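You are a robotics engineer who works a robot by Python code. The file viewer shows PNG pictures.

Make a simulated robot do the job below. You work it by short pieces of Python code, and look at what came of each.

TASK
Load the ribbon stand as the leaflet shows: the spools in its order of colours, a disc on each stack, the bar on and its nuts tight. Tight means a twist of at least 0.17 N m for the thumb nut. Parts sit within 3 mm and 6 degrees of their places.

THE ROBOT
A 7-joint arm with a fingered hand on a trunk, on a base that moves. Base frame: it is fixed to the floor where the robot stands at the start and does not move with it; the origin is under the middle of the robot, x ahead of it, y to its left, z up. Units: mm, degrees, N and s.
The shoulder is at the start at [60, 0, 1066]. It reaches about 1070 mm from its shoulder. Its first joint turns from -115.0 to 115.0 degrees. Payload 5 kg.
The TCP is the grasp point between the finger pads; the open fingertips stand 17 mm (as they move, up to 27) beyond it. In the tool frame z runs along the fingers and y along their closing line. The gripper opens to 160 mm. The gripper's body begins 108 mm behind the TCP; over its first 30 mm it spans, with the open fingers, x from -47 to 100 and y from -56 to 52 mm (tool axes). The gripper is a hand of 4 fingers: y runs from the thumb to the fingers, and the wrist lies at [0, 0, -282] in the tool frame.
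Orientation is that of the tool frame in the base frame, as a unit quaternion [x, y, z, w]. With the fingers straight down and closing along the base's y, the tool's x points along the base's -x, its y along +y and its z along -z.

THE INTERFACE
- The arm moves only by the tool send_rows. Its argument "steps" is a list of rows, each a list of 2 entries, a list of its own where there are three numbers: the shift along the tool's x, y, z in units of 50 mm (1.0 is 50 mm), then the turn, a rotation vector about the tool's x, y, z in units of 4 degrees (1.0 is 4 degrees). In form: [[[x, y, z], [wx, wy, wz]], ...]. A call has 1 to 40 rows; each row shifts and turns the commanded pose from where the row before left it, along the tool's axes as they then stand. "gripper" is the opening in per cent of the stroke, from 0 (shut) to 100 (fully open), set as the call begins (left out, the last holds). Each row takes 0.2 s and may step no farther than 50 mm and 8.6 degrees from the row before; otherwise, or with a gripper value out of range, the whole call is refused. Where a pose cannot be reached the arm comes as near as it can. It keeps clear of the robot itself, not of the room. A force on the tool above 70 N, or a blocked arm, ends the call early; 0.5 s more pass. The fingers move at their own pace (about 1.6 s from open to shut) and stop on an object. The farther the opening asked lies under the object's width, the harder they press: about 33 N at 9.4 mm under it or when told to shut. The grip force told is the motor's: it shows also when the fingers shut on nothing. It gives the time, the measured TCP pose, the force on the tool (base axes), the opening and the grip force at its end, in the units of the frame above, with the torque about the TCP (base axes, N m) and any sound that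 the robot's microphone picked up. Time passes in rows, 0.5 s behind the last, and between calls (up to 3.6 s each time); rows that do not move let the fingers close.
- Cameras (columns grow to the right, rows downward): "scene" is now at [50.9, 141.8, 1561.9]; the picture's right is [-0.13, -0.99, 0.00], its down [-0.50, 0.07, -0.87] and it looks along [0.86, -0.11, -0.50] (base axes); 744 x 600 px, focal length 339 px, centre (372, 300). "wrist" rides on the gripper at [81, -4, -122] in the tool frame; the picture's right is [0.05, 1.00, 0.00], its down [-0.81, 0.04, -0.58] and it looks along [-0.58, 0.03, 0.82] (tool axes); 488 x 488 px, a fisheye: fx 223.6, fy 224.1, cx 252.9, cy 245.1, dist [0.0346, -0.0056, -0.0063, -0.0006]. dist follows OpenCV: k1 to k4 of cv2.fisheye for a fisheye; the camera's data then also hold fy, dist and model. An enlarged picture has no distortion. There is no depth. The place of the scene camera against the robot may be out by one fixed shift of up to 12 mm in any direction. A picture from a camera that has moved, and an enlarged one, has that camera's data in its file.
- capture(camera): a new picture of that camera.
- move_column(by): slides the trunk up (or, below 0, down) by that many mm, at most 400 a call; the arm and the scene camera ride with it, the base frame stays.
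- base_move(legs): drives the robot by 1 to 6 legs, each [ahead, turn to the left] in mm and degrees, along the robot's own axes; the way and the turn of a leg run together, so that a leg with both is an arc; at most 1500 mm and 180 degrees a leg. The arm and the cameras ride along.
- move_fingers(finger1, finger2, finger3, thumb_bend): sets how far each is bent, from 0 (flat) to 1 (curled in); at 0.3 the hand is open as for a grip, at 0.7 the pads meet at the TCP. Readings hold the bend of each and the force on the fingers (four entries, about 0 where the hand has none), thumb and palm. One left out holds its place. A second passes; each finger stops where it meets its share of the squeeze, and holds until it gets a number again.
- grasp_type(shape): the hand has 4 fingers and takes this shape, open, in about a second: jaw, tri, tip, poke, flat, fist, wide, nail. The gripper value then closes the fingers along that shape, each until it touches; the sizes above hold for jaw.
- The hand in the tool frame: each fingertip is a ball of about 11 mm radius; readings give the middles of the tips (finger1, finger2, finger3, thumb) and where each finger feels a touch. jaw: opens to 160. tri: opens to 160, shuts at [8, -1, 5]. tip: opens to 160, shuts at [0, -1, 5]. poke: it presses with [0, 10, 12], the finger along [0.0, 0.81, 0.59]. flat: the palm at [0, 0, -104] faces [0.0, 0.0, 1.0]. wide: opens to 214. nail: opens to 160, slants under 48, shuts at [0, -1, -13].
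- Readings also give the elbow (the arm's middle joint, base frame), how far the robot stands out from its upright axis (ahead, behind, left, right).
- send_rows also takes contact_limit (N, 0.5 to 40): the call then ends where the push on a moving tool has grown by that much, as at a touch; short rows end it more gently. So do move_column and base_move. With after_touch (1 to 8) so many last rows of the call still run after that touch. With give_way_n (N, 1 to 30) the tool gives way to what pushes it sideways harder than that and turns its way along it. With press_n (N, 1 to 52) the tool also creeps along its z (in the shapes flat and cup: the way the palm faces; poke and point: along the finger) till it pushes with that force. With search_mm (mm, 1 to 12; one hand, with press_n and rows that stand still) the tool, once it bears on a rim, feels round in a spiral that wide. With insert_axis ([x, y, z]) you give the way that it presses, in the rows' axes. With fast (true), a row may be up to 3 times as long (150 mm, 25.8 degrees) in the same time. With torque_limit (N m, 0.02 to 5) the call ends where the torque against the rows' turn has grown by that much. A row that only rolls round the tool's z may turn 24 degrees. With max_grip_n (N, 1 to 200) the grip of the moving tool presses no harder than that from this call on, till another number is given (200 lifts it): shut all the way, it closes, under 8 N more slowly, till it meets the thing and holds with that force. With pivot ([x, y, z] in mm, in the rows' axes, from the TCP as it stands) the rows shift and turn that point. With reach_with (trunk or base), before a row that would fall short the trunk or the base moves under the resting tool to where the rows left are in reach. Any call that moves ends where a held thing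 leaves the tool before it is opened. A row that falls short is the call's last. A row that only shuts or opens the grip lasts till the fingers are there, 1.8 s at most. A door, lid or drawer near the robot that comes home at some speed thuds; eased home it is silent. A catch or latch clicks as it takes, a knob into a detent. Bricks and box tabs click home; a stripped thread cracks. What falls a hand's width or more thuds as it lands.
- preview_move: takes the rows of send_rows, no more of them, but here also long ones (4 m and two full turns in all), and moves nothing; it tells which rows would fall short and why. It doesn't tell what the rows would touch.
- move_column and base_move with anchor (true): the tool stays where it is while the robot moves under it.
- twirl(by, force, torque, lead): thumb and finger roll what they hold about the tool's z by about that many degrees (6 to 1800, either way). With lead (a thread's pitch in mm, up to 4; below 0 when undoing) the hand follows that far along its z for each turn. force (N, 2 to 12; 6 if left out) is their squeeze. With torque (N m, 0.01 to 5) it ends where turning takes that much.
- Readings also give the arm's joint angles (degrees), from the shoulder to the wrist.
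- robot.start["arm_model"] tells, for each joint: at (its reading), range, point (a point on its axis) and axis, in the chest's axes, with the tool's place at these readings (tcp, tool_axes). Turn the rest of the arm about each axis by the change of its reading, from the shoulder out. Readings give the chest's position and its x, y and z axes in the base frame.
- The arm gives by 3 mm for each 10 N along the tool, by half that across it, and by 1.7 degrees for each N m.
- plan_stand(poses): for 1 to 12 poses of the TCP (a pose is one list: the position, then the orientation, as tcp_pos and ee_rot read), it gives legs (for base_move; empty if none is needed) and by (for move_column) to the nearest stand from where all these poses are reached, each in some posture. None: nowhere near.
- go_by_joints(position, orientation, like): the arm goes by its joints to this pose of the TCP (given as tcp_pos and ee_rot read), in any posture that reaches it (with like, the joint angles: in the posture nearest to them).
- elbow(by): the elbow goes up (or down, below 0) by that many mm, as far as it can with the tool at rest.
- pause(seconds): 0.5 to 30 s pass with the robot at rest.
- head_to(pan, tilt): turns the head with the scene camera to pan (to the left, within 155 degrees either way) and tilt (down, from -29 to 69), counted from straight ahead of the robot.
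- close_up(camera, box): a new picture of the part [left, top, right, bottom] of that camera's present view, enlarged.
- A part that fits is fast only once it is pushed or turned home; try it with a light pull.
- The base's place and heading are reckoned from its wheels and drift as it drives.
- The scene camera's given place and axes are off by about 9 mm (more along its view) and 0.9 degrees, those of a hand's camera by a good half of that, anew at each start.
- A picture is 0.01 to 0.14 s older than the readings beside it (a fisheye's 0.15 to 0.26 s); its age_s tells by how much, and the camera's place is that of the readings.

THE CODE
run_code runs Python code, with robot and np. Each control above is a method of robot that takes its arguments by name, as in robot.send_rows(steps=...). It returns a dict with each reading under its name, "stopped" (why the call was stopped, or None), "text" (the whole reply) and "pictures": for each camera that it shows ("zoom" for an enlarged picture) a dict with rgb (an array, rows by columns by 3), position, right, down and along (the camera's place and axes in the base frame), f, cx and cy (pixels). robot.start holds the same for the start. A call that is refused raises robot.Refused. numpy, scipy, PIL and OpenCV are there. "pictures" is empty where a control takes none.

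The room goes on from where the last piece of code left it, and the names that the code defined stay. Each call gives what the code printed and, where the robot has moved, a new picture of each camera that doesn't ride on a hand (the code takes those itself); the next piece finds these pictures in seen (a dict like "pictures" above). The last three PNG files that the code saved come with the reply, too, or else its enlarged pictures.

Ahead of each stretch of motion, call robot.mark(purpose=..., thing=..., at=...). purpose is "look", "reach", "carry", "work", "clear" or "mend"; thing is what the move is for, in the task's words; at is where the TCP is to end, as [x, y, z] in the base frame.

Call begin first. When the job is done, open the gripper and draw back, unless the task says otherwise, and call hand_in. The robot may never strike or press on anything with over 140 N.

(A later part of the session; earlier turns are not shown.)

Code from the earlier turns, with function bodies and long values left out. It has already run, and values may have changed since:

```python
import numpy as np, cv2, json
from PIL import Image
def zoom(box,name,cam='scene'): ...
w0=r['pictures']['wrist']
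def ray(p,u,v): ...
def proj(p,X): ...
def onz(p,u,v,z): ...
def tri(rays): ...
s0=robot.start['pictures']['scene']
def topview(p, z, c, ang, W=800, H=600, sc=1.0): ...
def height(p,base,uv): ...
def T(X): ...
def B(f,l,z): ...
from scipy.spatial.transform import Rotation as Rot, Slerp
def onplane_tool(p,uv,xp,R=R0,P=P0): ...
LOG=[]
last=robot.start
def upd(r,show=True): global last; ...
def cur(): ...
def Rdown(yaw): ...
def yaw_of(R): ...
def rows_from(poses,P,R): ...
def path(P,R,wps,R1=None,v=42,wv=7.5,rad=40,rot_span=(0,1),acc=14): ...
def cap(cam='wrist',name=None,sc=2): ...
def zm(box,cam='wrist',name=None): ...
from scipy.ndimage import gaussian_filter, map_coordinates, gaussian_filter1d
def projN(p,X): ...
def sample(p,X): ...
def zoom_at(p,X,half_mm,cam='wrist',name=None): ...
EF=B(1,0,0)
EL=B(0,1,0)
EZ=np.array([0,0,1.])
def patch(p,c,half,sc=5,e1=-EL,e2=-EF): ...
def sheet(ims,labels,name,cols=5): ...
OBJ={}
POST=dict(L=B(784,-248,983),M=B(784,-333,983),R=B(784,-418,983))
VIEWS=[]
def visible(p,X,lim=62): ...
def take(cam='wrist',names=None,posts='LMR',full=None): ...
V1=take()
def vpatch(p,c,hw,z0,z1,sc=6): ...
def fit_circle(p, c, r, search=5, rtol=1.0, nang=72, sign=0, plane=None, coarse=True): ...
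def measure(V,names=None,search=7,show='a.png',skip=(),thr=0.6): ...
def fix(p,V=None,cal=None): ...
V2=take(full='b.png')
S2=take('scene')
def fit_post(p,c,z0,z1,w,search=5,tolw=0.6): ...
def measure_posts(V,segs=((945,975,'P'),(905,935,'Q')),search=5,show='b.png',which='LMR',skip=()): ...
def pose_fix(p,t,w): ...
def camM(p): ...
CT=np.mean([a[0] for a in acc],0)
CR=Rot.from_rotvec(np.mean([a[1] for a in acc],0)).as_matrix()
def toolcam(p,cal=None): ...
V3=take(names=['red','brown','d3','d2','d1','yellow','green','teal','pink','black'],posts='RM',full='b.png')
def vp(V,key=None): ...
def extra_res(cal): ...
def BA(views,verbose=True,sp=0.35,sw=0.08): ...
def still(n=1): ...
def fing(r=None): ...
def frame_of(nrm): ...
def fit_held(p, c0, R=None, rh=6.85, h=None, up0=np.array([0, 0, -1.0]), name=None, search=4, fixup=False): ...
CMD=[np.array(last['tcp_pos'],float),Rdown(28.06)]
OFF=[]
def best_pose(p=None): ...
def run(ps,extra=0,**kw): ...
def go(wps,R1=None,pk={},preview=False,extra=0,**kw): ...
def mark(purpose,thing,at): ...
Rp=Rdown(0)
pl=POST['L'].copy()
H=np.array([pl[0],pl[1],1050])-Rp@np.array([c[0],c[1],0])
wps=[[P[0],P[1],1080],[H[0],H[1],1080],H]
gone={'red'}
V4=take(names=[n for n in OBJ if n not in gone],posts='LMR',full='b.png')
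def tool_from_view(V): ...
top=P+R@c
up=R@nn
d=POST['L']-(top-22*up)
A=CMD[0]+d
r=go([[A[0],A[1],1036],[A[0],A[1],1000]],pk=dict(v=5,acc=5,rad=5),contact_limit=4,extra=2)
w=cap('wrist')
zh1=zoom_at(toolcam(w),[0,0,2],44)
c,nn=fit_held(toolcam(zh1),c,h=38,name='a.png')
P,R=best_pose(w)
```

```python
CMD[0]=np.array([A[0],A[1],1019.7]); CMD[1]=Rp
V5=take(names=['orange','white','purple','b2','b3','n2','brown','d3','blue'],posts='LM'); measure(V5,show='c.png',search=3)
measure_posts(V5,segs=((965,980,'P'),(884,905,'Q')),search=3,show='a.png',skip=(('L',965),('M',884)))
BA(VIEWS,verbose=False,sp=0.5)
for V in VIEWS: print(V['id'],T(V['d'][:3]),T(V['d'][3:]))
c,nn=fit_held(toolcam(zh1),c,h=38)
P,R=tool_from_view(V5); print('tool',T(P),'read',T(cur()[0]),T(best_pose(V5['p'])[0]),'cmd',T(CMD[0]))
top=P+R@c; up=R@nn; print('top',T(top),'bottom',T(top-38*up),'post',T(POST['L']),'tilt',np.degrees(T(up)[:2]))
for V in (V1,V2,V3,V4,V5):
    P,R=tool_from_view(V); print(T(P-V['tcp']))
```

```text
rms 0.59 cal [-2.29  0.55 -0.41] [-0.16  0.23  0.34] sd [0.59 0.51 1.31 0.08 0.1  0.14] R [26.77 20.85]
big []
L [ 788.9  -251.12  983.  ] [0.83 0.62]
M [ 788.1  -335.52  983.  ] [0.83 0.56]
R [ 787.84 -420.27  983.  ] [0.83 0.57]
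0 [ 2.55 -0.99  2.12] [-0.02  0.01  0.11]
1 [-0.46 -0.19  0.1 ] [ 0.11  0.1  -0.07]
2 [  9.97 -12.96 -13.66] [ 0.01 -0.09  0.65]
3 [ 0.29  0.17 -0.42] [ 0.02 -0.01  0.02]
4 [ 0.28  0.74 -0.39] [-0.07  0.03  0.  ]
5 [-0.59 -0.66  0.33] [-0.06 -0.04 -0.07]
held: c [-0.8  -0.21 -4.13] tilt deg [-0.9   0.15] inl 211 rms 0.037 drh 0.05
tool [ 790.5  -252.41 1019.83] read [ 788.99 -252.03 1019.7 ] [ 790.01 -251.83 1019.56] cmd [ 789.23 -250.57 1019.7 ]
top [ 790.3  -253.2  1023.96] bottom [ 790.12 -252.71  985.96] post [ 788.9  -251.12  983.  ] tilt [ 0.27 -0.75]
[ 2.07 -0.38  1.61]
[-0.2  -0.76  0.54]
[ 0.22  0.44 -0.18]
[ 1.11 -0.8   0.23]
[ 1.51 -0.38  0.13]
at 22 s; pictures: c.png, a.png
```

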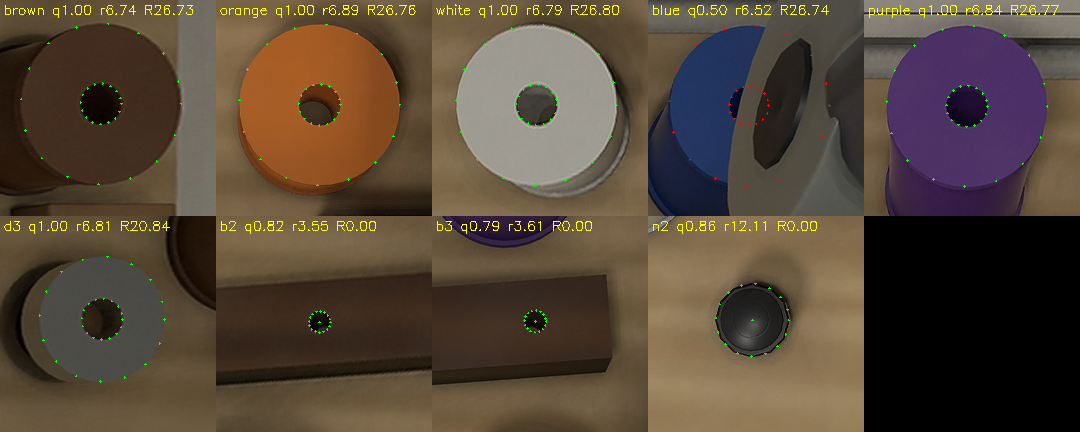

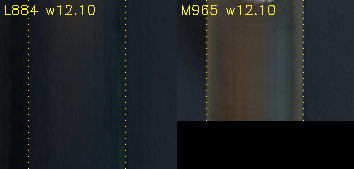

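```python
s=cap('scene'); zs_=zoom_at(s,POST['L']+[0,0,0],60,'scene','a.png')
ps=pose_fix(zs_,S2['d'][:3],S2['d'][3:])
im,e=vpatch(ps,POST['L'],45,900,1060,5); 
for o in(-26.8,-6,6,26.8): im[::6,int(round((o+45)*5))]=(255,255,0)
Image.fromarray(im).save('b.png'); print(T(e))
```

```text
[-0.21 -0.98  0.  ]
at 22 s; pictures: a.png, b.png
```

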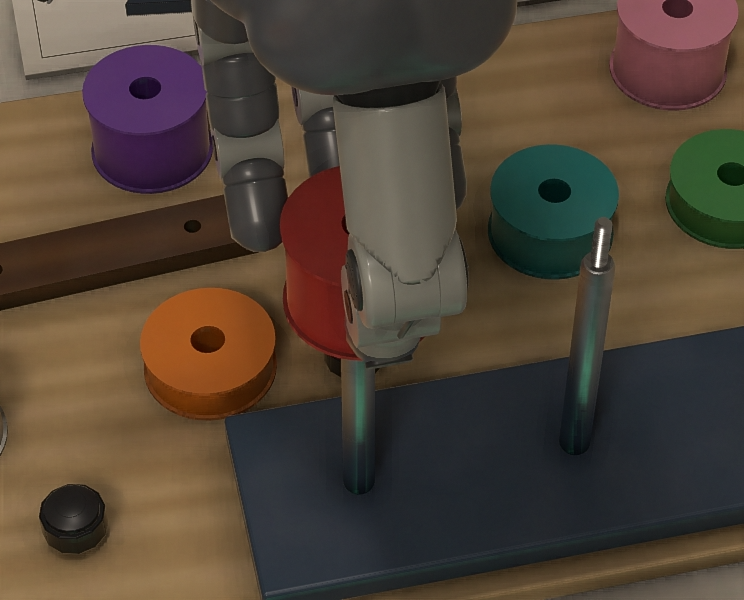

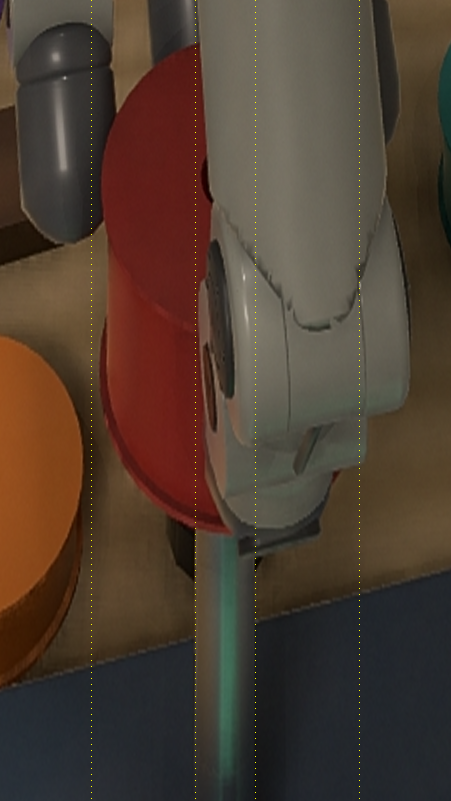

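```python
for L_ in LOG[-5:]: print(L_['clock'],L_['joint angles'],L_['elbow'],L_['chest position'])
A=CMD[0]+B(-1.3,2.0,0)
ps=[(A+[0,0,1.5],Rp),(A+[0,0,1.5],Rp)]+[(A+[0,0,-z],Rp) for z in (1,4,8,13,18,23)]
r=run(ps,extra=2,contact_limit=4); fing(); print(r.get('mean force'),r['joint angles'])
w=cap('wrist'); zh1=zoom_at(toolcam(w),[0,0,2],44); c,nn=fit_held(toolcam(zh1),c,h=38,name='a.png')
P,R=best_pose(w); print(T(P),T(P+R@c),T(POST['L']))
```

```text
15.8 [27.6, 19.5, -3.7, 113.4, -13.1, 55.1, -76.3] [637.8, -11.1, 1416.6] [419.5, -56.0, 1065.6]
16.3 [27.6, 19.5, -3.7, 113.4, -13.1, 55.1, -76.3] [637.8, -11.1, 1416.6] [419.5, -56.0, 1065.6]
16.8 [27.6, 19.5, -3.7, 113.4, -13.0, 55.1, -76.3] [637.8, -11.1, 1416.6] [419.4, -56.0, 1065.6]
20.1 [5.7, 0.1, 12.0, 113.5, -22.5, 78.8, -17.2] [498.0, 0.9, 1451.4] [419.4, -55.9, 1065.6]
22.4 [5.6, 2.0, 11.9, 116.1, -20.9, 73.2, -15.2] [511.9, 7.0, 1451.2] [419.4, -55.9, 1065.6]
t 24.5 stop None | T [ 788.42 -249.34  996.6 ] yaw -0.09 zax [-0.2  -0.11] F [ 0.35 -1.09 -0.5 ] Tq [ 0.01 -0.01 -0.04] w 38.3 gf 10.1
   n 10 off [ 0.49 -0.76 -0.1 ] [-0.11  0.2  -0.09] []
  ff [3.2, 2.9, 5.3, 0.0, 9.5, 0.0] tips [[30.5, 16.9, 6.2], [0.1, 36.1, 5.6], [-29.2, 19.3, 6.8], [0.0, -37.2, 3.5]] touch [[23.1, 13.9, 6.4], [-1.3, 26.7, 6.5], [-23.5, 15.1, 5.6], [1.7, -27.0, 4.1]] bend [0.67, 0.58, 0.66, 0.58] 
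[0.44, 0.34, -0.48] [5.3, 3.3, 12.0, 118.4, -19.8, 68.9, -13.0]
held: c [-0.75 -0.18 -4.21] tilt deg [-0.81  0.2 ] inl 211 rms 0.040 drh 0.04
[ 788.35 -249.3   996.62] [ 788.18 -250.04 1000.84] [ 788.9  -251.12  983.  ]
at 25 s; pictures: scene, a.png
```

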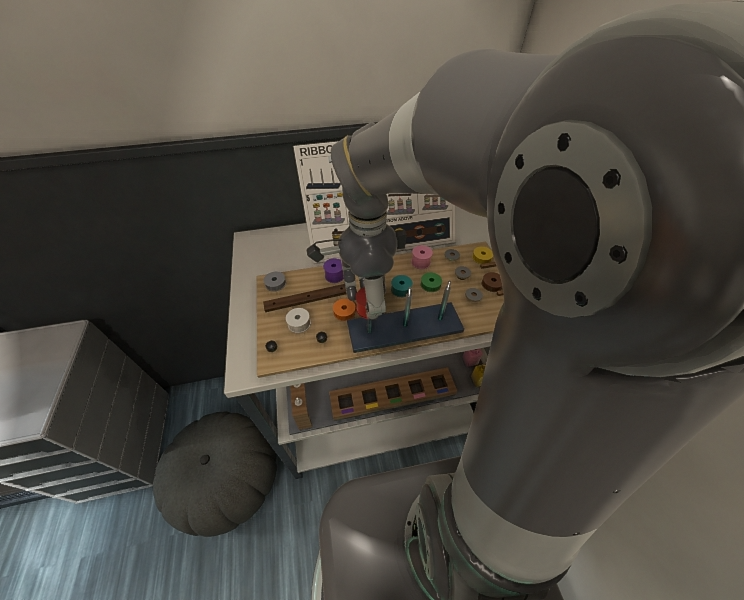

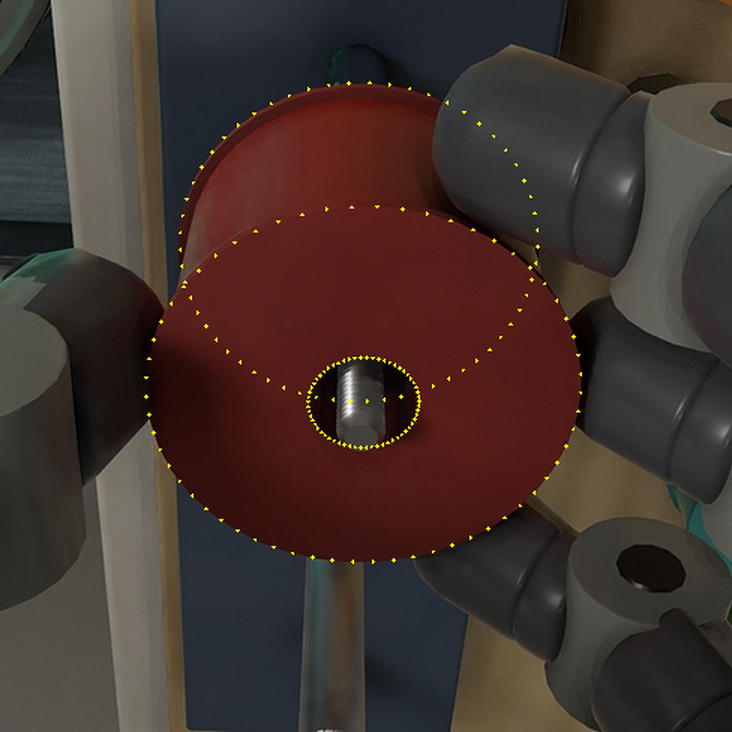

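```python
A=CMD[0].copy()+B(-0.3,-0.2,0)
r=go([[A[0],A[1],909]],pk=dict(v=5,acc=5),contact_limit=5,extra=2); fing(); print(r.get('mean force'),r['joint angles'])
w=cap('wrist','b.png'); zh1=zoom_at(toolcam(w),[0,0,2],44); c,nn=fit_held(toolcam(zh1),c,h=38,name='a.png')
P,R=best_pose(w); print(T(P),T(P+R@c),T(POST['L']))
```

```text
t 28.8 stop stopped in row 19: the force on the tool changed by as much as was asked; the commanded pose now lies on the row's line, as far along as the tool got | T [ 789.   -249.01  912.8 ] yaw -0.09 zax [-0.1  -0.05] F [-0.44  0.42  1.6 ] Tq [-0.02 -0.01  0.01] w 38.4 gf 10.1
   vs aim [ 1.38 -0.24  3.8 ]
   n 20 off [0. 0. 0.] [0. 0. 0.] []
  ff [3.3, 3.4, 5.7, 0.0, 10.0, 0.0] tips [[30.5, 16.9, 6.2], [0.0, 34.7, 5.2], [-29.2, 19.3, 6.8], [0.0, -37.2, 3.5]] touch [[22.6, 13.1, 7.0], [0.0, 27.6, 4.6], [-24.1, 14.1, 5.6], [1.6, -26.6, 3.7]] bend [0.67, 0.58, 0.66, 0.58] 
None [4.4, 10.3, 11.7, 124.1, -17.2, 53.7, -6.3]
held: c [-0.6  -0.44 -4.58] tilt deg [-0.43 -0.41] inl 180 rms 0.043 drh 0.01
[ 788.57 -248.89  912.37] [ 788.14 -249.48  916.95] [ 788.9  -251.12  983.  ]
at 29 s; pictures: scene, b.png, a.png
```

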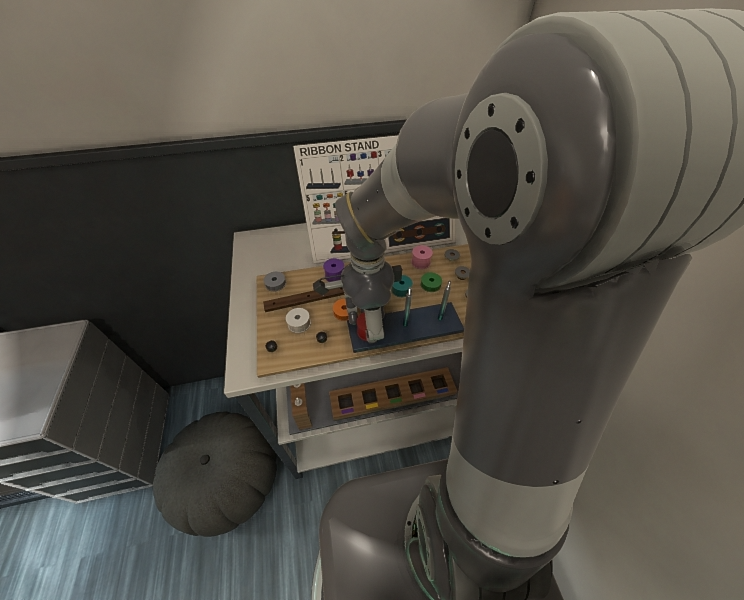

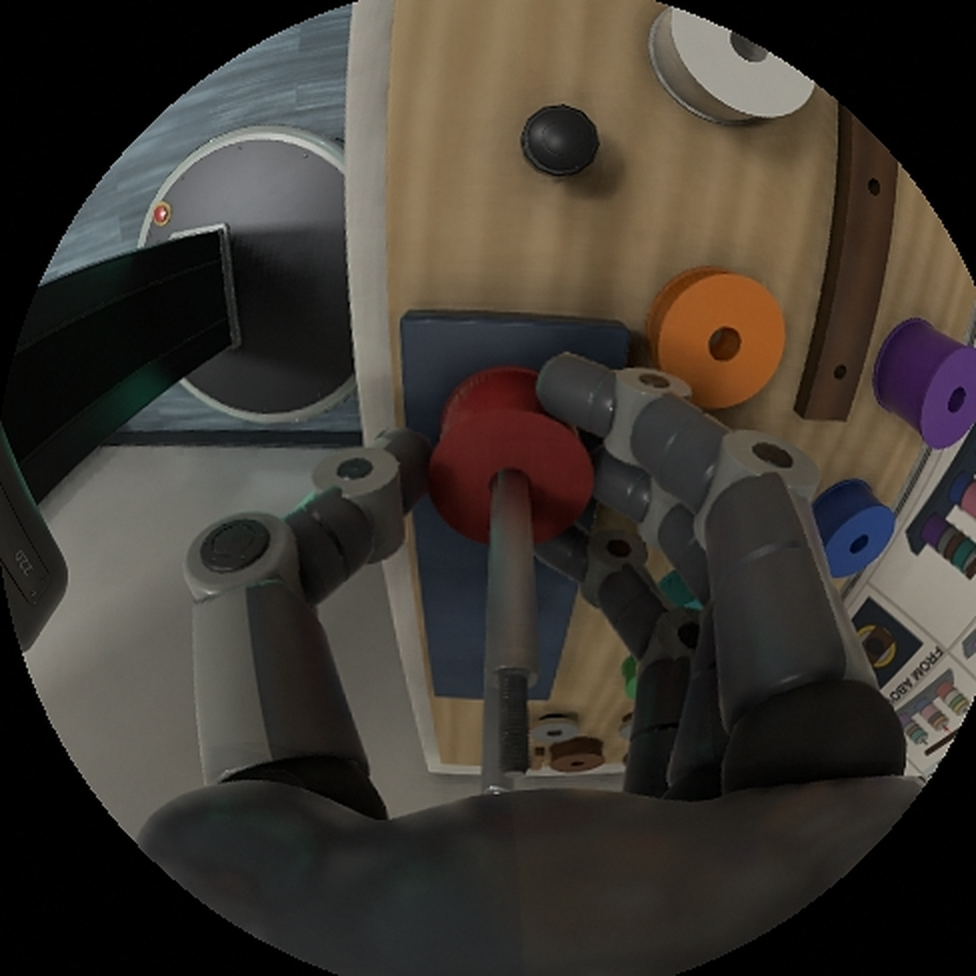

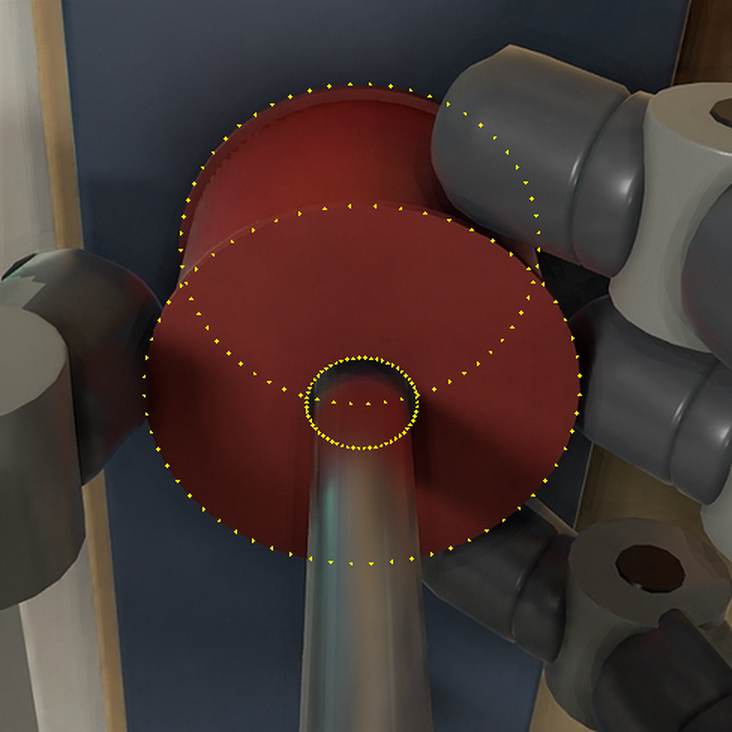

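```python
CMD[0]=np.array([A[0],A[1],912.8]); CMD[1]=Rp
V6=take(names=['orange','b3','n2','blue','purple','b2'],posts='L'); measure(V6,show='c.png',search=3)
V6['z']['PL']=zoom_at(V6['p'],POST['L']+[0,0,5],30); V6['z']['QL']=zoom_at(V6['p'],POST['L']+[0,0,-35],35)
measure_posts(V6,segs=((968,980,'P'),(930,945,'Q'),(990,1002,'P',5.9)),search=3,show='a.png',which='L')
Image.fromarray(vpatch(vp(V6,'PL'),POST['L'],14,970,1015,10)[0]).save('b.png')
q=toolcam(w0)
def ot(uv,xp):
    o,d=ray(q,uv[0]/2,uv[1]/2); return o+d*(xp-o[0])/d[0]
for lab,(a,b,c_,d_) in dict(w160=((858,482),(812,410),(220,548),(232,464)),w76=((843,477),(745,396),(213,550),(319,467)),w52=((773,456),(655,381),(233,547),(354,468))).items():
    print(lab,ot(a,43),ot(b,42),'thumb',ot(c_,16),ot(d_,15))
```

```text
w160 [ 43.    68.44 -60.89] [ 42.    82.57 -22.46] thumb [ 16.   -68.32 -57.06] [ 15.   -84.91 -20.5 ]
w76 [ 43.    64.95 -59.35] [ 42.    60.8  -18.89] thumb [ 16.   -69.88 -57.93] [ 15.   -55.41 -20.94]
w52 [ 43.    49.54 -53.11] [ 42.    35.03 -15.21] thumb [ 16.   -65.   -56.34] [ 15.   -44.88 -20.94]
at 29 s; pictures: c.png, a.png, b.png
```

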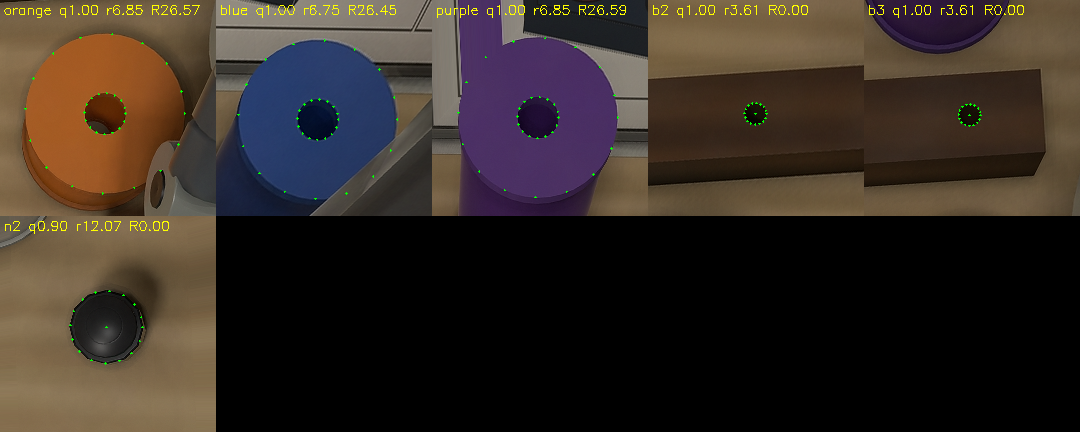

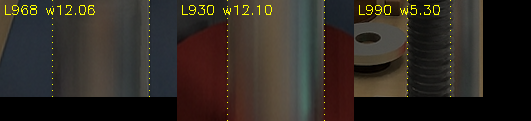

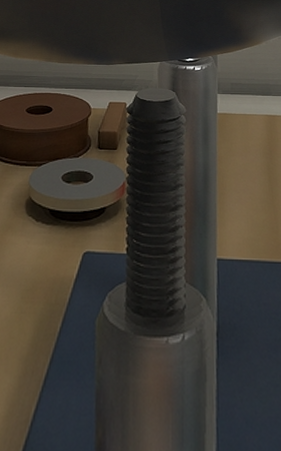

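```python
V6['pm'].pop(('L',990),None)
BA(VIEWS,verbose=True,sp=0.5)
s2=vp(S2)
zl=pose_fix(zm([280,120,470,275],'scene','a.png'),S2['d'][:3],S2['d'][3:])
bl,e=tri([ray(vp(V4),858/2,258/2),ray(s2,311,262)]); print('leaflet bl',T(bl),e)
for uv in ((294,146),):
    o,d=ray(s2,*uv); t=(T(bl)[1]-T(o)[1])/T(d)[1]; print('top by l',T(o+t*d))
print(T(tri([ray(s0,191,265),ray(s2,294,146)])[0]),T(tri([ray(s0,309,236),ray(s2,454,130)])[0]),T(tri([ray(s0,228,356),ray(s2,311,262)])[0]),T(tri([ray(s0,334,314),ray(s2,455,243)])[0]))
print(T(onz(s2,455,243,bl[2])))
# leaflet's lean from the wrist view: its left edge
for V,uv in ((V4,(970,298)),):
    o,d=ray(vp(V),uv[0]/2,uv[1]/2); t=(T(bl)[1]-T(o)[1])/T(d)[1]; print('edge',T(o+t*d))
```

```text
rms 0.6 cal [-2.45  0.56 -0.82] [-0.17  0.26  0.24] sd [0.58 0.5  1.28 0.07 0.09 0.13] R [26.83 20.89]
big []
L [ 788.28 -250.78  983.  ] [0.77 0.58]
M [ 787.73 -335.36  983.  ] [0.79 0.54]
R [ 787.54 -420.2   983.  ] [0.8  0.55]
b1 [922.52 -41.69 874.81] [1.   0.97 1.34]
b2 [ 928.7  -126.3   874.54] [0.9  0.75 1.24]
b3 [ 935.01 -210.73  874.19] [0.82 0.61 1.19]
black [ 907.98 -281.03  881.86] [0.78 0.55 1.21]
blue [ 988.5  -299.35  889.86] [0.89 0.59 1.2 ]
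brown [ 872.92 -596.39  881.22] [1.04 0.74 1.19]
d1 [ 992.19 -531.15  875.56] [1.24 0.71 1.35]
d2 [ 920.83 -533.19  876.26] [1.25 0.69 1.39]
d3 [ 841.96 -529.85  876.21] [0.91 0.63 1.17]
green [ 907.23 -440.53  881.5 ] [0.82 0.55 1.18]
grey [999.14 -46.41 881.27] [1.54 1.61 2.08]
n1 [799.35 -31.08 879.37] [1.1  1.29 2.13]
n2 [ 798.91 -142.99  879.48] [0.9  0.79 1.62]
n3 [ 855.53 -263.56  879.91] [1.15 0.9  2.19]
orange [ 866.99 -206.17  882.03] [0.79 0.59 1.16]
pink [ 991.85 -440.95  901.65] [0.89 0.62 1.2 ]
purple [ 992.79 -201.76  902.38] [0.87 0.67 1.17]
red [ 778.32 -542.49  901.68] [0.94 0.66 1.19]
teal [ 907.54 -360.83  889.57] [0.79 0.52 1.18]
white [855.52 -95.93 890.53] [0.9  0.78 1.21]
yellow [ 972.55 -613.84  880.15] [1.54 0.87 1.42]
0 wrist [ 2.1  -0.72  2.1 ] [0.01 0.03 0.09]
1 wrist [-0.56 -0.15  0.03] [ 0.13  0.12 -0.08]
2 scene [  9.06 -12.96 -12.76] [ 0.   -0.05  0.73]
3 wrist [ 0.28  0.02 -0.72] [ 0.02 -0.01 -0.  ]
4 wrist [ 0.06  0.94 -0.53] [-0.06  0.06 -0.01]
5 wrist [-0.83 -0.49  0.16] [-0.05 -0.02 -0.08]
6 wrist [ 0.63 -0.28  0.61] [-0.08 -0.04  0.08]
leaflet bl [1061.12 -149.19  861.58] [3.935955916346936, 3.935955916346955]
top by l [1984.71 -149.19  756.13]
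[1260.51 -151.51 1102.05] [1230.01 -581.27 1110.74] [1086.63 -143.86  842.04] [1140.28 -613.36  780.8 ]
[1050.01 -564.79  861.58]
edge [1088.5  -149.19  961.54]
at 29 s; pictures: a.png
```

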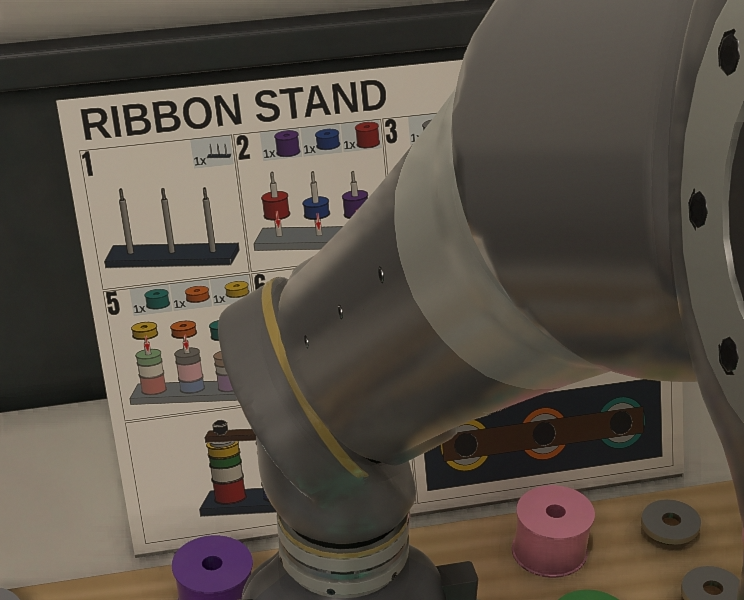

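```python
def leaf(p,f0,lean,yw=0,l0=-140,l1=-580,s1=200,sc=1.5):
    ls=np.arange(l0,l1,-1/sc); ss=np.arange(s1,-20,-1/sc); Lg,Sg=np.meshgrid(ls,ss); a=np.radians(lean)
    X=(f0+Sg*np.sin(a)+(Lg+200)*np.radians(yw))[...,None]*EF+Lg[...,None]*EL+(860+Sg*np.cos(a))[...,None]*EZ
    return sample(p,X)
def ncc(a,b):
    a=a.mean(2);b=b.mean(2); a=gaussian_filter(a,2)-gaussian_filter(a,10); b=gaussian_filter(b,2)-gaussian_filter(b,10); return (a*b).sum()/np.sqrt((a*a).sum()*(b*b).sum())
best=[]
for f0 in np.arange(1035,1075,2.5):
    for lean in np.arange(10,45,2.5):
        kw=dict(l0=-165,l1=-320,s1=110,sc=1)
        a=leaf(zl,f0,lean,**kw)[:85]; best.append((ncc(a,leaf(vp(V4),f0,lean,**kw)[:85])+ncc(a,leaf(vp(V2),f0,lean,**kw)[:85]),f0,lean))
best.sort(reverse=True); print(best[:5]); _,f0,lean=best[0]
sheet([np.clip(leaf(p,f0,lean),0,255).astype('u1') for p in (zl,vp(V4),vp(V2),vp(V1),vp(V3),vp(V6))],['s','4','2','1','3','6'],'a.png',2)
```

```text
[(np.float32(1.4325478), np.float64(1052.5), np.float64(35.0)), (np.float32(1.4312696), np.float64(1057.5), np.float64(32.5)), (np.float32(1.4307173), np.float64(1050.0), np.float64(37.5)), (np.float32(1.4301159), np.float64(1055.0), np.float64(35.0)), (np.float32(1.4298768), np.float64(1055.0), np.float64(32.5))]
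at 29 s; pictures: a.png
```

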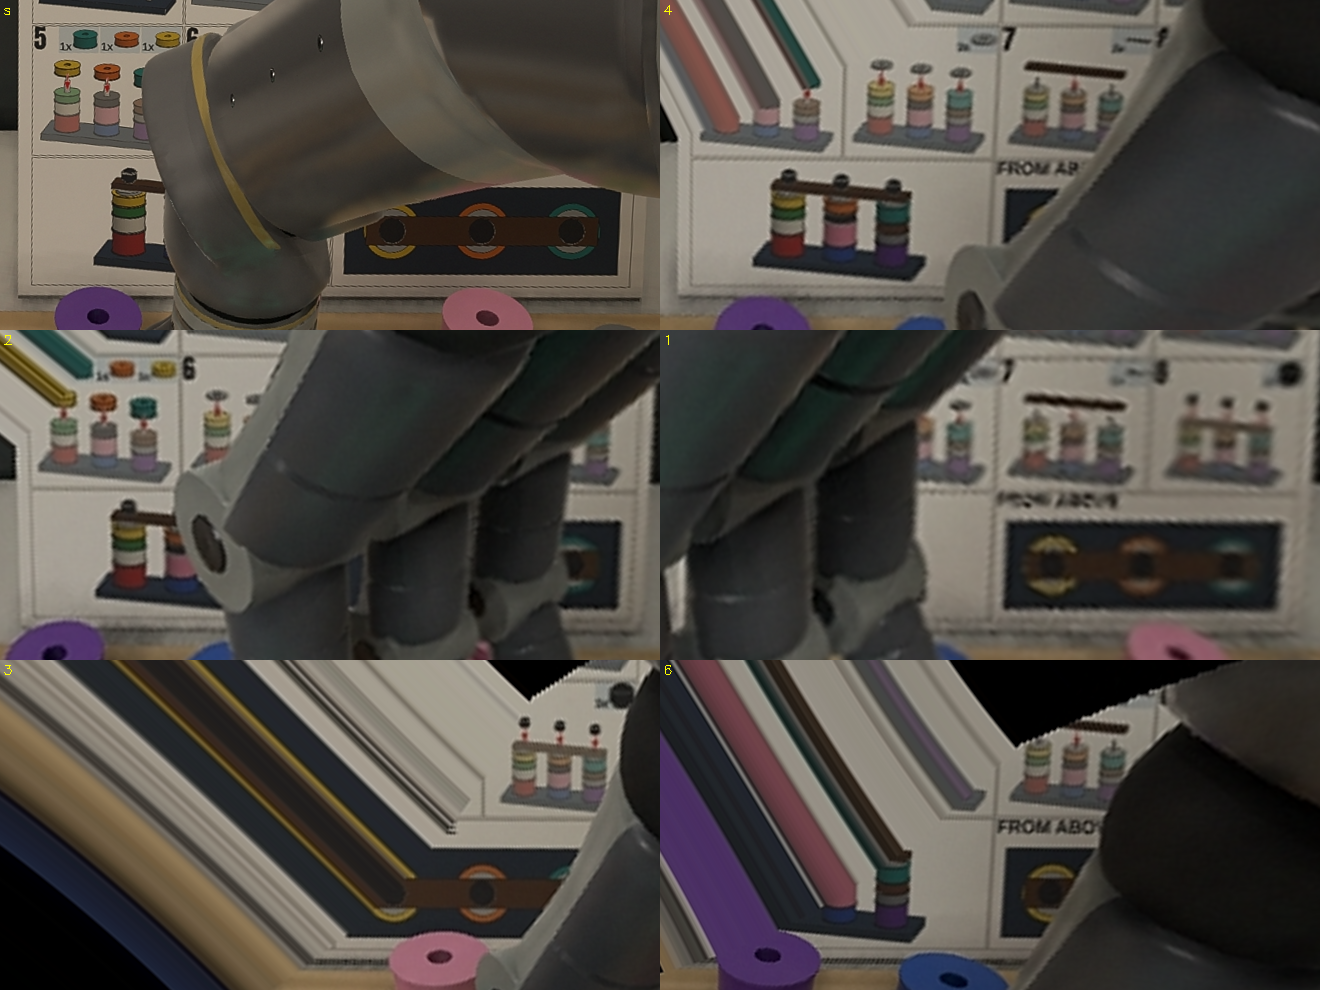

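```python
ZB=863.7; ZBASE=879.0; ZSH=985.5; ZTOP=1006.0
HT=dict(red=38,purple=38,pink=38,blue=26,white=26,teal=26,green=18,black=18,orange=18,grey=18,brown=18,yellow=17)
STACK=dict(L=917.0,M=ZBASE,R=ZBASE); BARON=[False]
def seg(a,b,ra,rb,n=6):
    t=np.linspace(0,1,n)[:,None]; return np.c_[np.array(a)*(1-t)+np.array(b)*t,ra*(1-t)+rb*t]
def finger(x,ty):
    py=np.interp(ty,[11,17,48.6,91],[46,50,65,68.5]); dy=np.interp(ty,[11,17,48.6,91],[29,35,61,82.6]); pz=np.interp(ty,[11,17,48.6,91],[-52,-53,-59,-61]); dz=np.interp(ty,[11,17,48.6,91],[-14,-15,-19,-22])
    return np.r_[seg((x,ty,6),(x,dy,dz),11,13.5,4),seg((x,dy,dz),(x,py,pz),13.5,15,5),seg((x,py,pz),(x,42,-112),15,15,6)]
def thumb(ty):
    py=np.interp(ty,[13,37,50.6,93],[55,65,70,68.3]); dy=np.interp(ty,[13,37,50.6,93],[26,45,55.4,85])
    return np.r_[seg((0,-ty,4),(0,-dy,-21),12.5,15.5,4),seg((0,-dy,-21),(0,-py,-57),15.5,18,5),seg((0,-py,-57),(0,-40,-112),18,18,6)]
gx,gy=np.meshgrid(np.linspace(-42,42,12),np.linspace(-51,47,14))
PALM=np.r_[np.c_[gx.ravel(),gy.ravel(),np.full(gx.size,-110.),np.full(gx.size,6.)],np.array([[x,y,-114,6] for x in np.arange(50,96,7.5) for y in (-16,-8,0,8)])]
def hand(w,outer=None):
    ty=w/2+10.6; o=ty if outer is None else outer
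    return np.r_[finger(30,o),finger(0,ty),finger(-30,o),thumb(ty+2),PALM]
def sd_cyl(P,c,r,z0,z1):
    dr=np.hypot(P[:,0]-c[0],P[:,1]-c[1])-r; dz=np.maximum(z0-P[:,2],P[:,2]-z1)
    return np.hypot(np.maximum(dr,0),np.maximum(dz,0))+np.minimum(np.maximum(dr,dz),0)
def sd_box(P,c,ax,hl,hw,z0,z1):
    d=P[:,:2]-c[:2]; ax=ax[:2]/np.linalg.norm(ax[:2]); q=np.c_[np.abs(d@ax)-hl,np.abs(d@np.array([-ax[1],ax[0]]))-hw,np.maximum(z0-P[:,2],P[:,2]-z1)]
    return np.linalg.norm(np.maximum(q,0),axis=1)+np.minimum(q.max(1),0)
def obst(P,skip=()):
    D={}
    for n,O in OBJ.items():
        if n in gone or n in skip or n[0]=='b' and n[1].isdigit(): continue
        D[n]=sd_cyl(P,O['X'],27 if O['r']>25 else 21 if O['r']>15 else 12.5,ZB,O['X'][2]+(2 if n[0]=='n' else 0))
    if 'bar' not in gone and 'bar' not in skip: D['bar']=sd_box(P,OBJ['b2']['X'],OBJ['b1']['X']-OBJ['b3']['X'],110,12.5,ZB,OBJ['b2']['X'][2])
    for n in 'LMR':
        if 'post'+n not in skip: D['post'+n]=np.minimum(sd_cyl(P,POST[n],6,ZBASE,ZSH),sd_cyl(P,POST[n],3,ZSH,ZTOP))
        if 'stack'+n not in skip and STACK[n]>ZBASE: D['stack'+n]=sd_cyl(P,POST[n],27.5,ZBASE,STACK[n])
    if BARON[0] and 'baron' not in skip: D['baron']=sd_box(P,POST['M'],EL,110,12.5,985,997)
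    D['base']=sd_box(P,POST['M'],EL,130,41,ZB,ZBASE)
    if 'board' not in skip: D['board']=P[:,2]-ZB
    for i,f in enumerate(BLOCKF): D['block%d'%i]=sd_box(P,B(f,BLOCKL,0),EL,23,5,ZB,ZB+10)
    f=P@EF; l=P@EL; D['leaflet']=np.hypot(np.maximum(((1053+0.7*(P[:,2]-860))-f)*0.819,-5),np.maximum(np.abs(l+358)-212,0))
    D['wall']=l+715
    return D
BLOCKF=[921,825]; BLOCKL=-609
def clear(P,R,Hs,skip=(),k=3):
    W=P+Hs[:,:3]@R.T; D=obst(W,skip); o=sorted(((float((d-Hs[:,3]).min()),n) for n,d in D.items()))
    return [(round(a,1),n) for a,n in o[:k]]
def clear_path(ps,Hs,skip=(),k=4):
    best={}; P0,R0_=CMD
    for P,R in ps:
        for t in(0.33,0.67,1):
            for a,n in clear(P0+(P-P0)*t,R if t>0.5 else R0_,Hs,skip,8): best[n]=min(best.get(n,1e9),a)
        P0,R0_=P,R
    return sorted(((a,n) for n,a in best.items()))[:k]
for uv in((546,512),(510,560)): print(T(onz(vp(V3),uv[0]/2,uv[1]/2,874)))
for uv in((422,523),(402,548),(503,570),(480,592)): print(T(onz(vp(V2),uv[0]/2,uv[1]/2,874)))
g0=set(gone); st0=dict(STACK)
for n,pn in [('blue','M'),('purple','R'),('white','L'),('pink','M'),('grey','R'),('green','L'),('black','M'),('brown','R'),('yellow','L'),('orange','M'),('teal','R')]:
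    X=OBJ[n]['X']; out=[]
    for yw in (-60,-45,-30,-15,0,15,30,45,60,75):
        R=Rdown(yw); P=X+R[:,1]+[0,0,-3 if HT[n]>20 else -0.5]
        cl=min(clear(P,R,hand(70),(n,'board'),1)+clear(P,R,hand(52,17),(n,'board'),1)); out.append('%d:%.0f%s'%(yw,cl[0],cl[1]))
    print(n,' '.join(out)); gone.add(n); STACK[pn]+=HT[n]
gone=g0; STACK=st0
```

```text
[ 830.48 -589.53  874.  ]
[ 832.42 -630.02  874.  ]
[ 830.51 -588.27  874.  ]
[ 832.67 -628.08  874.  ]
[ 927.94 -587.42  874.  ]
[ 930.5 -628.8  874. ]
blue -60:13leaflet -45:9leaflet -30:1black -15:-3black 0:-1black 15:7black 30:8leaflet 45:-2purple 60:-8purple 75:-3purple
purple -60:17leaflet -45:13leaflet -30:10bar -15:8bar 0:8bar 15:8bar 30:9bar 45:11bar 60:17leaflet 75:19bar
white -60:2bar -45:-2bar -30:-4bar -15:-3bar 0:1bar 15:-1bar 30:-3bar 45:-3bar 60:-1bar 75:5bar
pink -60:11d1 -45:13d1 -30:12leaflet -15:7green 0:5green 15:7green 30:12leaflet 45:13leaflet 60:17leaflet 75:20d1
grey -60:31bar -45:20bar -30:12bar -15:7bar 0:5bar 15:6bar 30:9bar 45:16bar 60:24bar 75:30bar
green -60:3teal -45:4d2 -30:12d2 -15:9stackR 0:10stackR 15:8teal 30:0teal 45:-12teal 60:-18teal 75:-11teal
black -60:-18teal -45:-12teal -30:-12n3 -15:-16n3 0:-7n3 15:-6bar 30:-10bar 45:-7bar 60:-7bar 75:-8orange
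brown -60:-10block0 -45:-10block0 -30:-8block0 -15:-10block0 0:-10block0 15:-10block0 30:-8block1 45:-9block0 60:-3block0 75:-12d3
yellow -60:14block0 -45:2block0 -30:-6block0 -15:-10block0 0:-11block0 15:-10block0 30:-4block0 45:-4d1 60:0d1 75:3d1
orange -60:-14n3 -45:-9bar -30:-10bar -15:-10bar 0:-13base 15:-15stackL 30:-23stackL 45:-15stackL 60:-7bar 75:-13n3
teal -60:30stackM -45:29stackM -30:16stackM -15:9stackM 0:12stackM 15:21base 30:21stackR 45:27stackM 60:16stackM 75:16stackM
at 29 s; pictures: none, as the robot has not moved
```

```python
BLOCKF=[929,831.5]; BLOCKL=-608.5
def hand_tip(w):
    ty=w/2+10.6; 
    def out(x): return np.r_[seg((x,122,-14),(x,108,-38),11,13.5,4),seg((x,108,-38),(x,82,-68),13.5,15,5),seg((x,82,-68),(x,42,-112),15,15,6)]
    return np.r_[out(30),finger(0,ty),out(-30),thumb(ty+2),PALM]
g0=set(gone); st0=dict(STACK)
for n,pn in [('blue','M'),('purple','R'),('white','L'),('pink','M'),('grey','R'),('green','L'),('black','M'),('brown','R'),('yellow','L'),('orange','M'),('teal','R')]:
    X=OBJ[n]['X']
    for lab,Hs in (('jaw',np.r_[hand(64),hand(52,17)]),('tip',hand_tip(64))):
        out=[]
        for yw in range(-270,90,5):
            R=Rdown(yw); P=X+R[:,1]+[0,0,-2 if HT[n]>20 else 0]
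            cl=clear(P,R,Hs,(n,'board'),1)[0]; out.append((cl[0],yw,cl[1]))
        pk=[o for i,o in enumerate(out) if o[0]>=out[i-1][0] and o[0]>out[(i+1)%len(out)][0]]
        print(n,lab,sorted(pk,reverse=True)[:5])
    gone.add(n); STACK[pn]+=HT[n]
gone=g0; STACK=st0
```

```text
blue jaw [(16.4, -65, 'purple'), (12.2, 20, 'black'), (7.1, -100, 'teal'), (6.5, -125, 'teal'), (1.7, 80, 'purple')]
blue tip [(9.1, -225, 'orange'), (8.9, -235, 'orange'), (4.5, -170, 'teal'), (3.0, -145, 'teal'), (1.8, -120, 'teal')]
purple jaw [(21.6, 70, 'bar'), (20.3, -65, 'bar'), (8.9, -175, 'bar')]
purple tip [(36.2, -85, 'leaflet'), (25.3, -245, 'bar'), (24.6, -270, 'grey'), (22.3, 70, 'grey'), (-7.9, -50, 'leaflet')]
white jaw [(15.6, -220, 'n1'), (15.4, -240, 'n1'), (11.3, 85, 'n1'), (11.2, -80, 'n2'), (5.9, -130, 'n2')]
white tip [(27.5, 85, 'orange'), (26.4, -260, 'orange'), (16.9, -40, 'bar'), (15.6, -220, 'n1'), (12.6, -115, 'base')]
pink jaw [(23.1, 70, 'leaflet'), (21.2, -80, 'd1'), (15.2, 30, 'leaflet'), (15.2, -30, 'leaflet'), (15.2, -40, 'leaflet')]
pink tip [(26.7, -125, 'd2'), (26.4, -115, 'd2'), (21.3, -80, 'd1'), (21.1, 80, 'd1'), (21.0, -260, 'd1')]
grey jaw [(32.7, 70, 'bar'), (32.0, -60, 'bar'), (5.7, -175, 'bar')]
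grey tip [(51.7, -265, 'bar'), (21.2, -90, 'bar'), (11.6, -125, 'bar'), (11.1, -20, 'bar'), (10.3, -150, 'bar')]
green jaw [(15.0, -180, 'teal'), (14.4, -25, 'stackR'), (12.5, 5, 'teal'), (11.1, -135, 'base'), (9.8, -160, 'stackR')]
green tip [(25.8, 35, 'teal'), (10.4, -20, 'd1'), (9.6, -45, 'd1'), (8.9, -130, 'd3'), (-0.3, -245, 'teal')]
black jaw [(-0.3, 50, 'bar'), (-2.4, 10, 'bar'), (-6.5, 75, 'orange'), (-7.0, -35, 'n3'), (-7.3, -145, 'n3')]
black tip [(12.8, 25, 'n3'), (1.6, -50, 'orange'), (0.3, -230, 'orange'), (-1.2, -245, 'orange'), (-3.4, -125, 'stackM')]
brown jaw [(-0.9, -80, 'block1'), (-1.9, 60, 'd3'), (-6.1, -265, 'd3'), (-7.6, -140, 'block1'), (-8.1, -225, 'block1')]
brown tip [(10.9, 80, 'd2'), (5.1, -40, 'd3'), (4.9, -220, 'd3'), (-5.2, -135, 'block1'), (-15.4, -90, 'wall')]
yellow jaw [(10.6, -65, 'block0'), (5.9, 65, 'd1'), (-1.5, 40, 'd1'), (-6.6, -145, 'block0'), (-6.8, -220, 'block0')]
yellow tip [(11.9, -260, 'd2'), (10.5, -245, 'd2'), (7.5, 65, 'd1'), (-5.0, -145, 'wall'), (-7.6, 30, 'block0')]
orange jaw [(-1.3, -255, 'postL'), (-5.2, 60, 'bar'), (-6.3, -50, 'n3'), (-6.5, -245, 'base'), (-6.7, -10, 'base')]
orange tip [(13.6, -45, 'bar'), (11.4, -220, 'bar'), (2.9, -70, 'teal'), (-1.3, -255, 'postL'), (-3.8, 60, 'n3')]
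teal jaw [(41.5, -80, 'base'), (29.9, -45, 'stackM'), (27.5, 45, 'stackM'), (25.0, -255, 'stackM'), (23.5, 15, 'base')]
teal tip [(33.2, -85, 'd2'), (30.2, -60, 'stackM'), (29.9, -45, 'stackM'), (27.5, 45, 'stackM'), (23.5, 15, 'base')]
at 29 s; pictures: none, as the robot has not moved
```

```python
OFFS=B(0.5,-0.4,0)   # usual measured minus commanded
def grasp_pose(n,yw,dz):
    R=Rdown(yw); return OBJ[n]['X']+R[:,1]*0.5+[0,0,-dz]-OFFS,R
def reach(n,yw,dz,zup=1048,grip=43,Hs=None,wait=3,rad=(30,80),dry=False,thing=None,held=None,rot_span=(0.25,0.8)):
    G,R=grasp_pose(n,yw,dz); P=CMD[0]
    ps=path(P,CMD[1],[[P[0],P[1],zup],[G[0],G[1],zup],G],R,rad=list(rad),rot_span=rot_span,acc=12)
    Hs=hand(grip*1.6) if Hs is None else Hs
    cl=clear_path(ps,Hs); print('clear',cl)
    if dry: return ps
    assert cl[0][0]>1.5
    ps=[(CMD[0].copy(),CMD[1].copy())]*wait+ps
    mark('reach',thing or (n+' spool'),G)
    return run(ps,extra=0,gripper=grip)
ps=reach('blue',20,2.5,dry=True)
print(robot.preview_move(steps=rows_from(ps,*CMD))['text'])
```

```text
clear [(5.9, 'stackL'), (6.7, 'board'), (7.2, 'blue'), (10.2, 'black')]
every row is in reach
fingertips at the last pose, as now bent (base frame): [[970.0, 343.0, 880.0], [1005.0, 340.0, 881.0], [1020.0, 310.0, 880.0], [963.0, 282.0, 882.0]]
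at 29 s; pictures: scene
```

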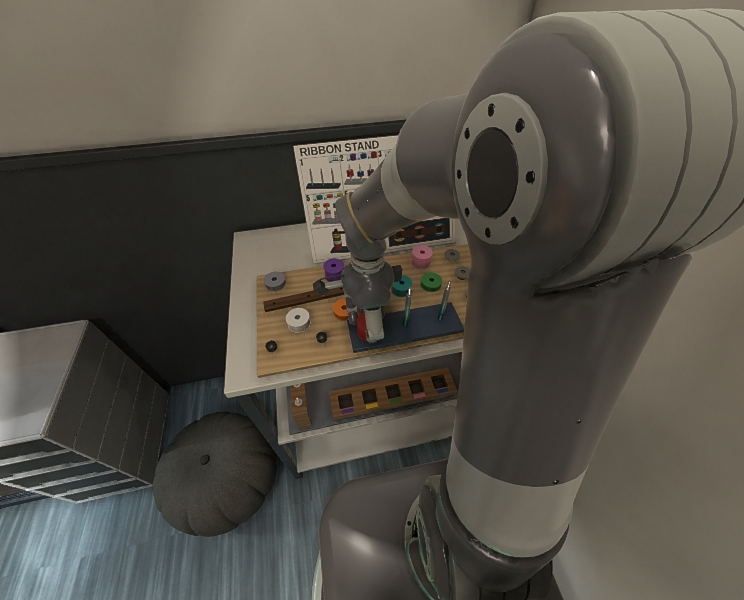

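```python
r=reach('blue',20,2.5); fing()
def look_target(n,name='a.png'):
    w=cap('wrist','b.png'); z=zoom_at(toolcam(w),[0,0,2],44); P,R=cur()
    c,nn=fit_held(toolcam(z),R.T@(OBJ[n]['X']-P),h=HT[n],name=name); return c,nn
c,nn=look_target('blue')
```

```text
clear [(5.9, 'stackL'), (6.7, 'board'), (7.2, 'blue'), (10.2, 'black')]
t 33.5 stop None | T [ 990.2  -299.27  885.2 ] yaw 19.71 zax [-0.36 -0.28] F [-0.46  0.56  0.1 ] Tq [-0.03 -0.03  0.01] w 68.9 gf 0.1
   n 17 off [ 1.72 -0.48 -2.16] [-0.28  0.36 -0.29] []
  ff [0.0, 0.1, 0.0, 0.0, 0.1, 0.0] tips [[30.5, 45.5, 6.0], [0.9, 45.4, 6.1], [-30.6, 45.4, 6.1], [-0.5, -47.2, 3.9]] touch None bend [0.53, 0.53, 0.53, 0.53] 
held: c [ 2.12 -2.06 -4.96] tilt deg [-0.31 -0.62] inl 236 rms 0.035 drh 0.05
at 34 s; pictures: scene, b.png, a.png
```

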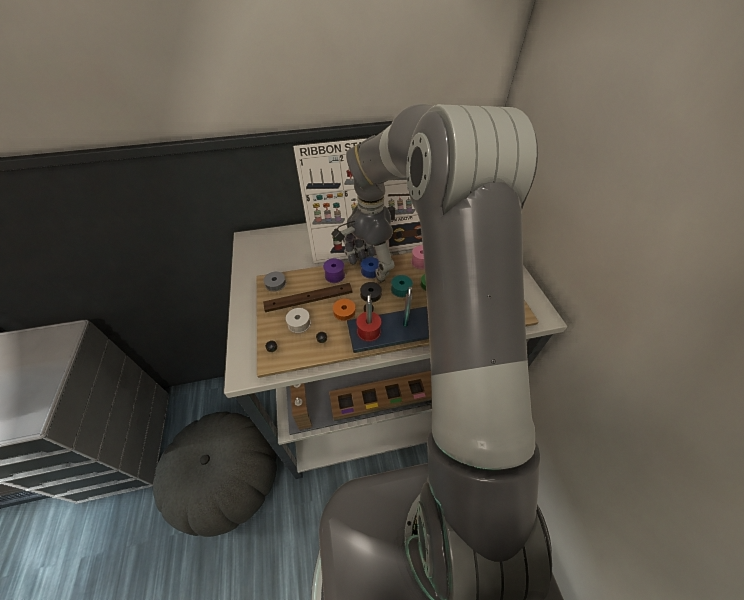

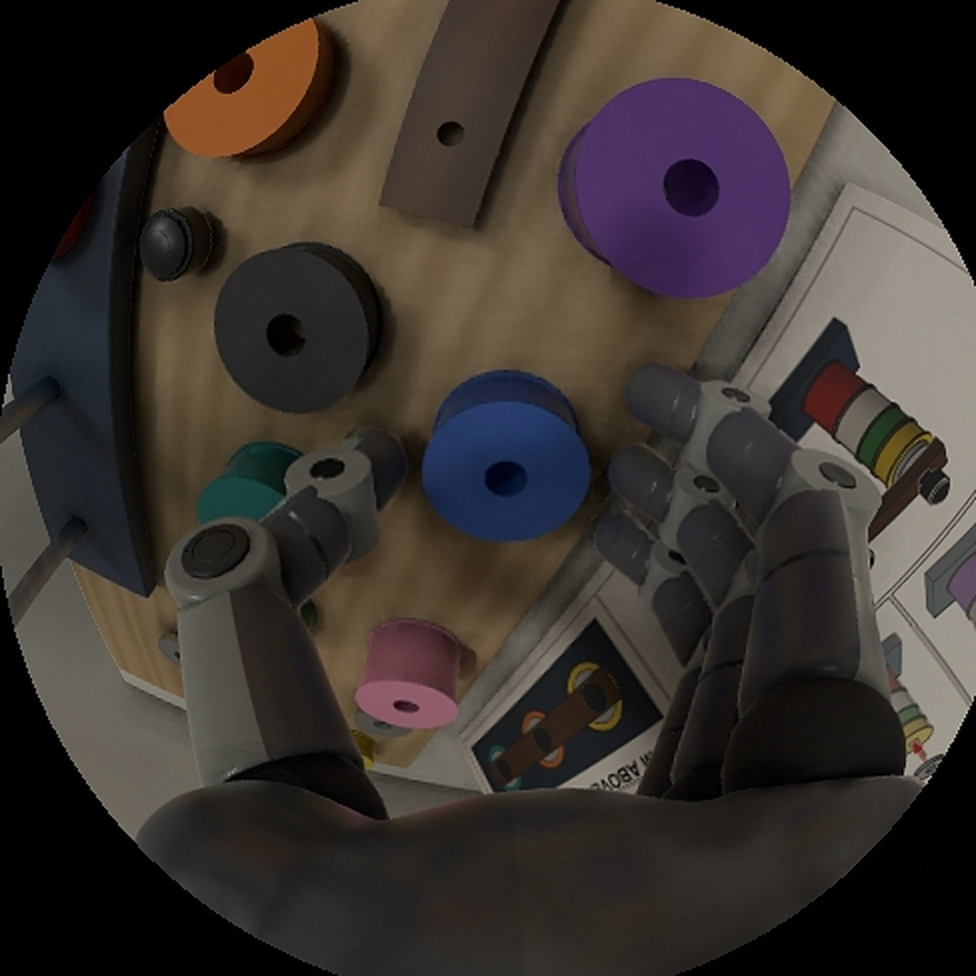

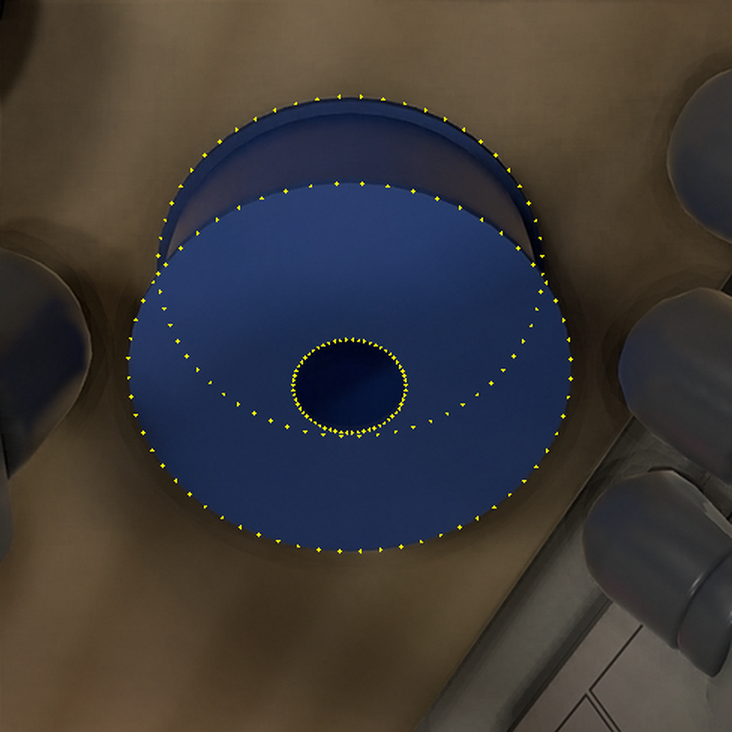

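```python
V7=take(names=['blue','purple','black','b3','pink','n3'],posts=''); measure(V7,show='c.png',search=4)
def close_on(c,dz,force=10,n=6,cy=-0.5):
    d=np.array([c[0],c[1]-cy,c[2]+dz]); P=CMD[0]+CMD[1]@d
    r=run([(P,CMD[1].copy())],extra=n,gripper=0,max_grip_n=force); fing(); return r
r=close_on(c,3.5,n=8)
c,nn=look_target('blue')
```

```text
t 35.8 stop None | T [ 987.94 -297.6   886.1 ] yaw 19.71 zax [-0.27 -0.21] F [0.45 0.66 0.  ] Tq [0.   0.   0.04] w 42.8 gf 4.9
   n 9 off [ 1.66 -0.28 -2.72] [-0.21  0.27 -0.29] []
  ff [1.2, 0.0, 0.1, 0.0, 1.0, 0.0] tips [[29.9, 16.1, 7.5], [0.4, 37.1, 6.4], [-29.8, 21.0, 5.7], [0.3, -40.0, 4.4]] touch [[21.2, 11.4, 7.4], None, None, [0.1, -29.4, 3.2]] bend [0.67, 0.57, 0.65, 0.56] 
held: c [-0.55 -2.43 -2.1 ] tilt deg [-0.32 -0.49] inl 232 rms 0.038 drh 0.05
at 36 s; pictures: scene, c.png, b.png, a.png
```

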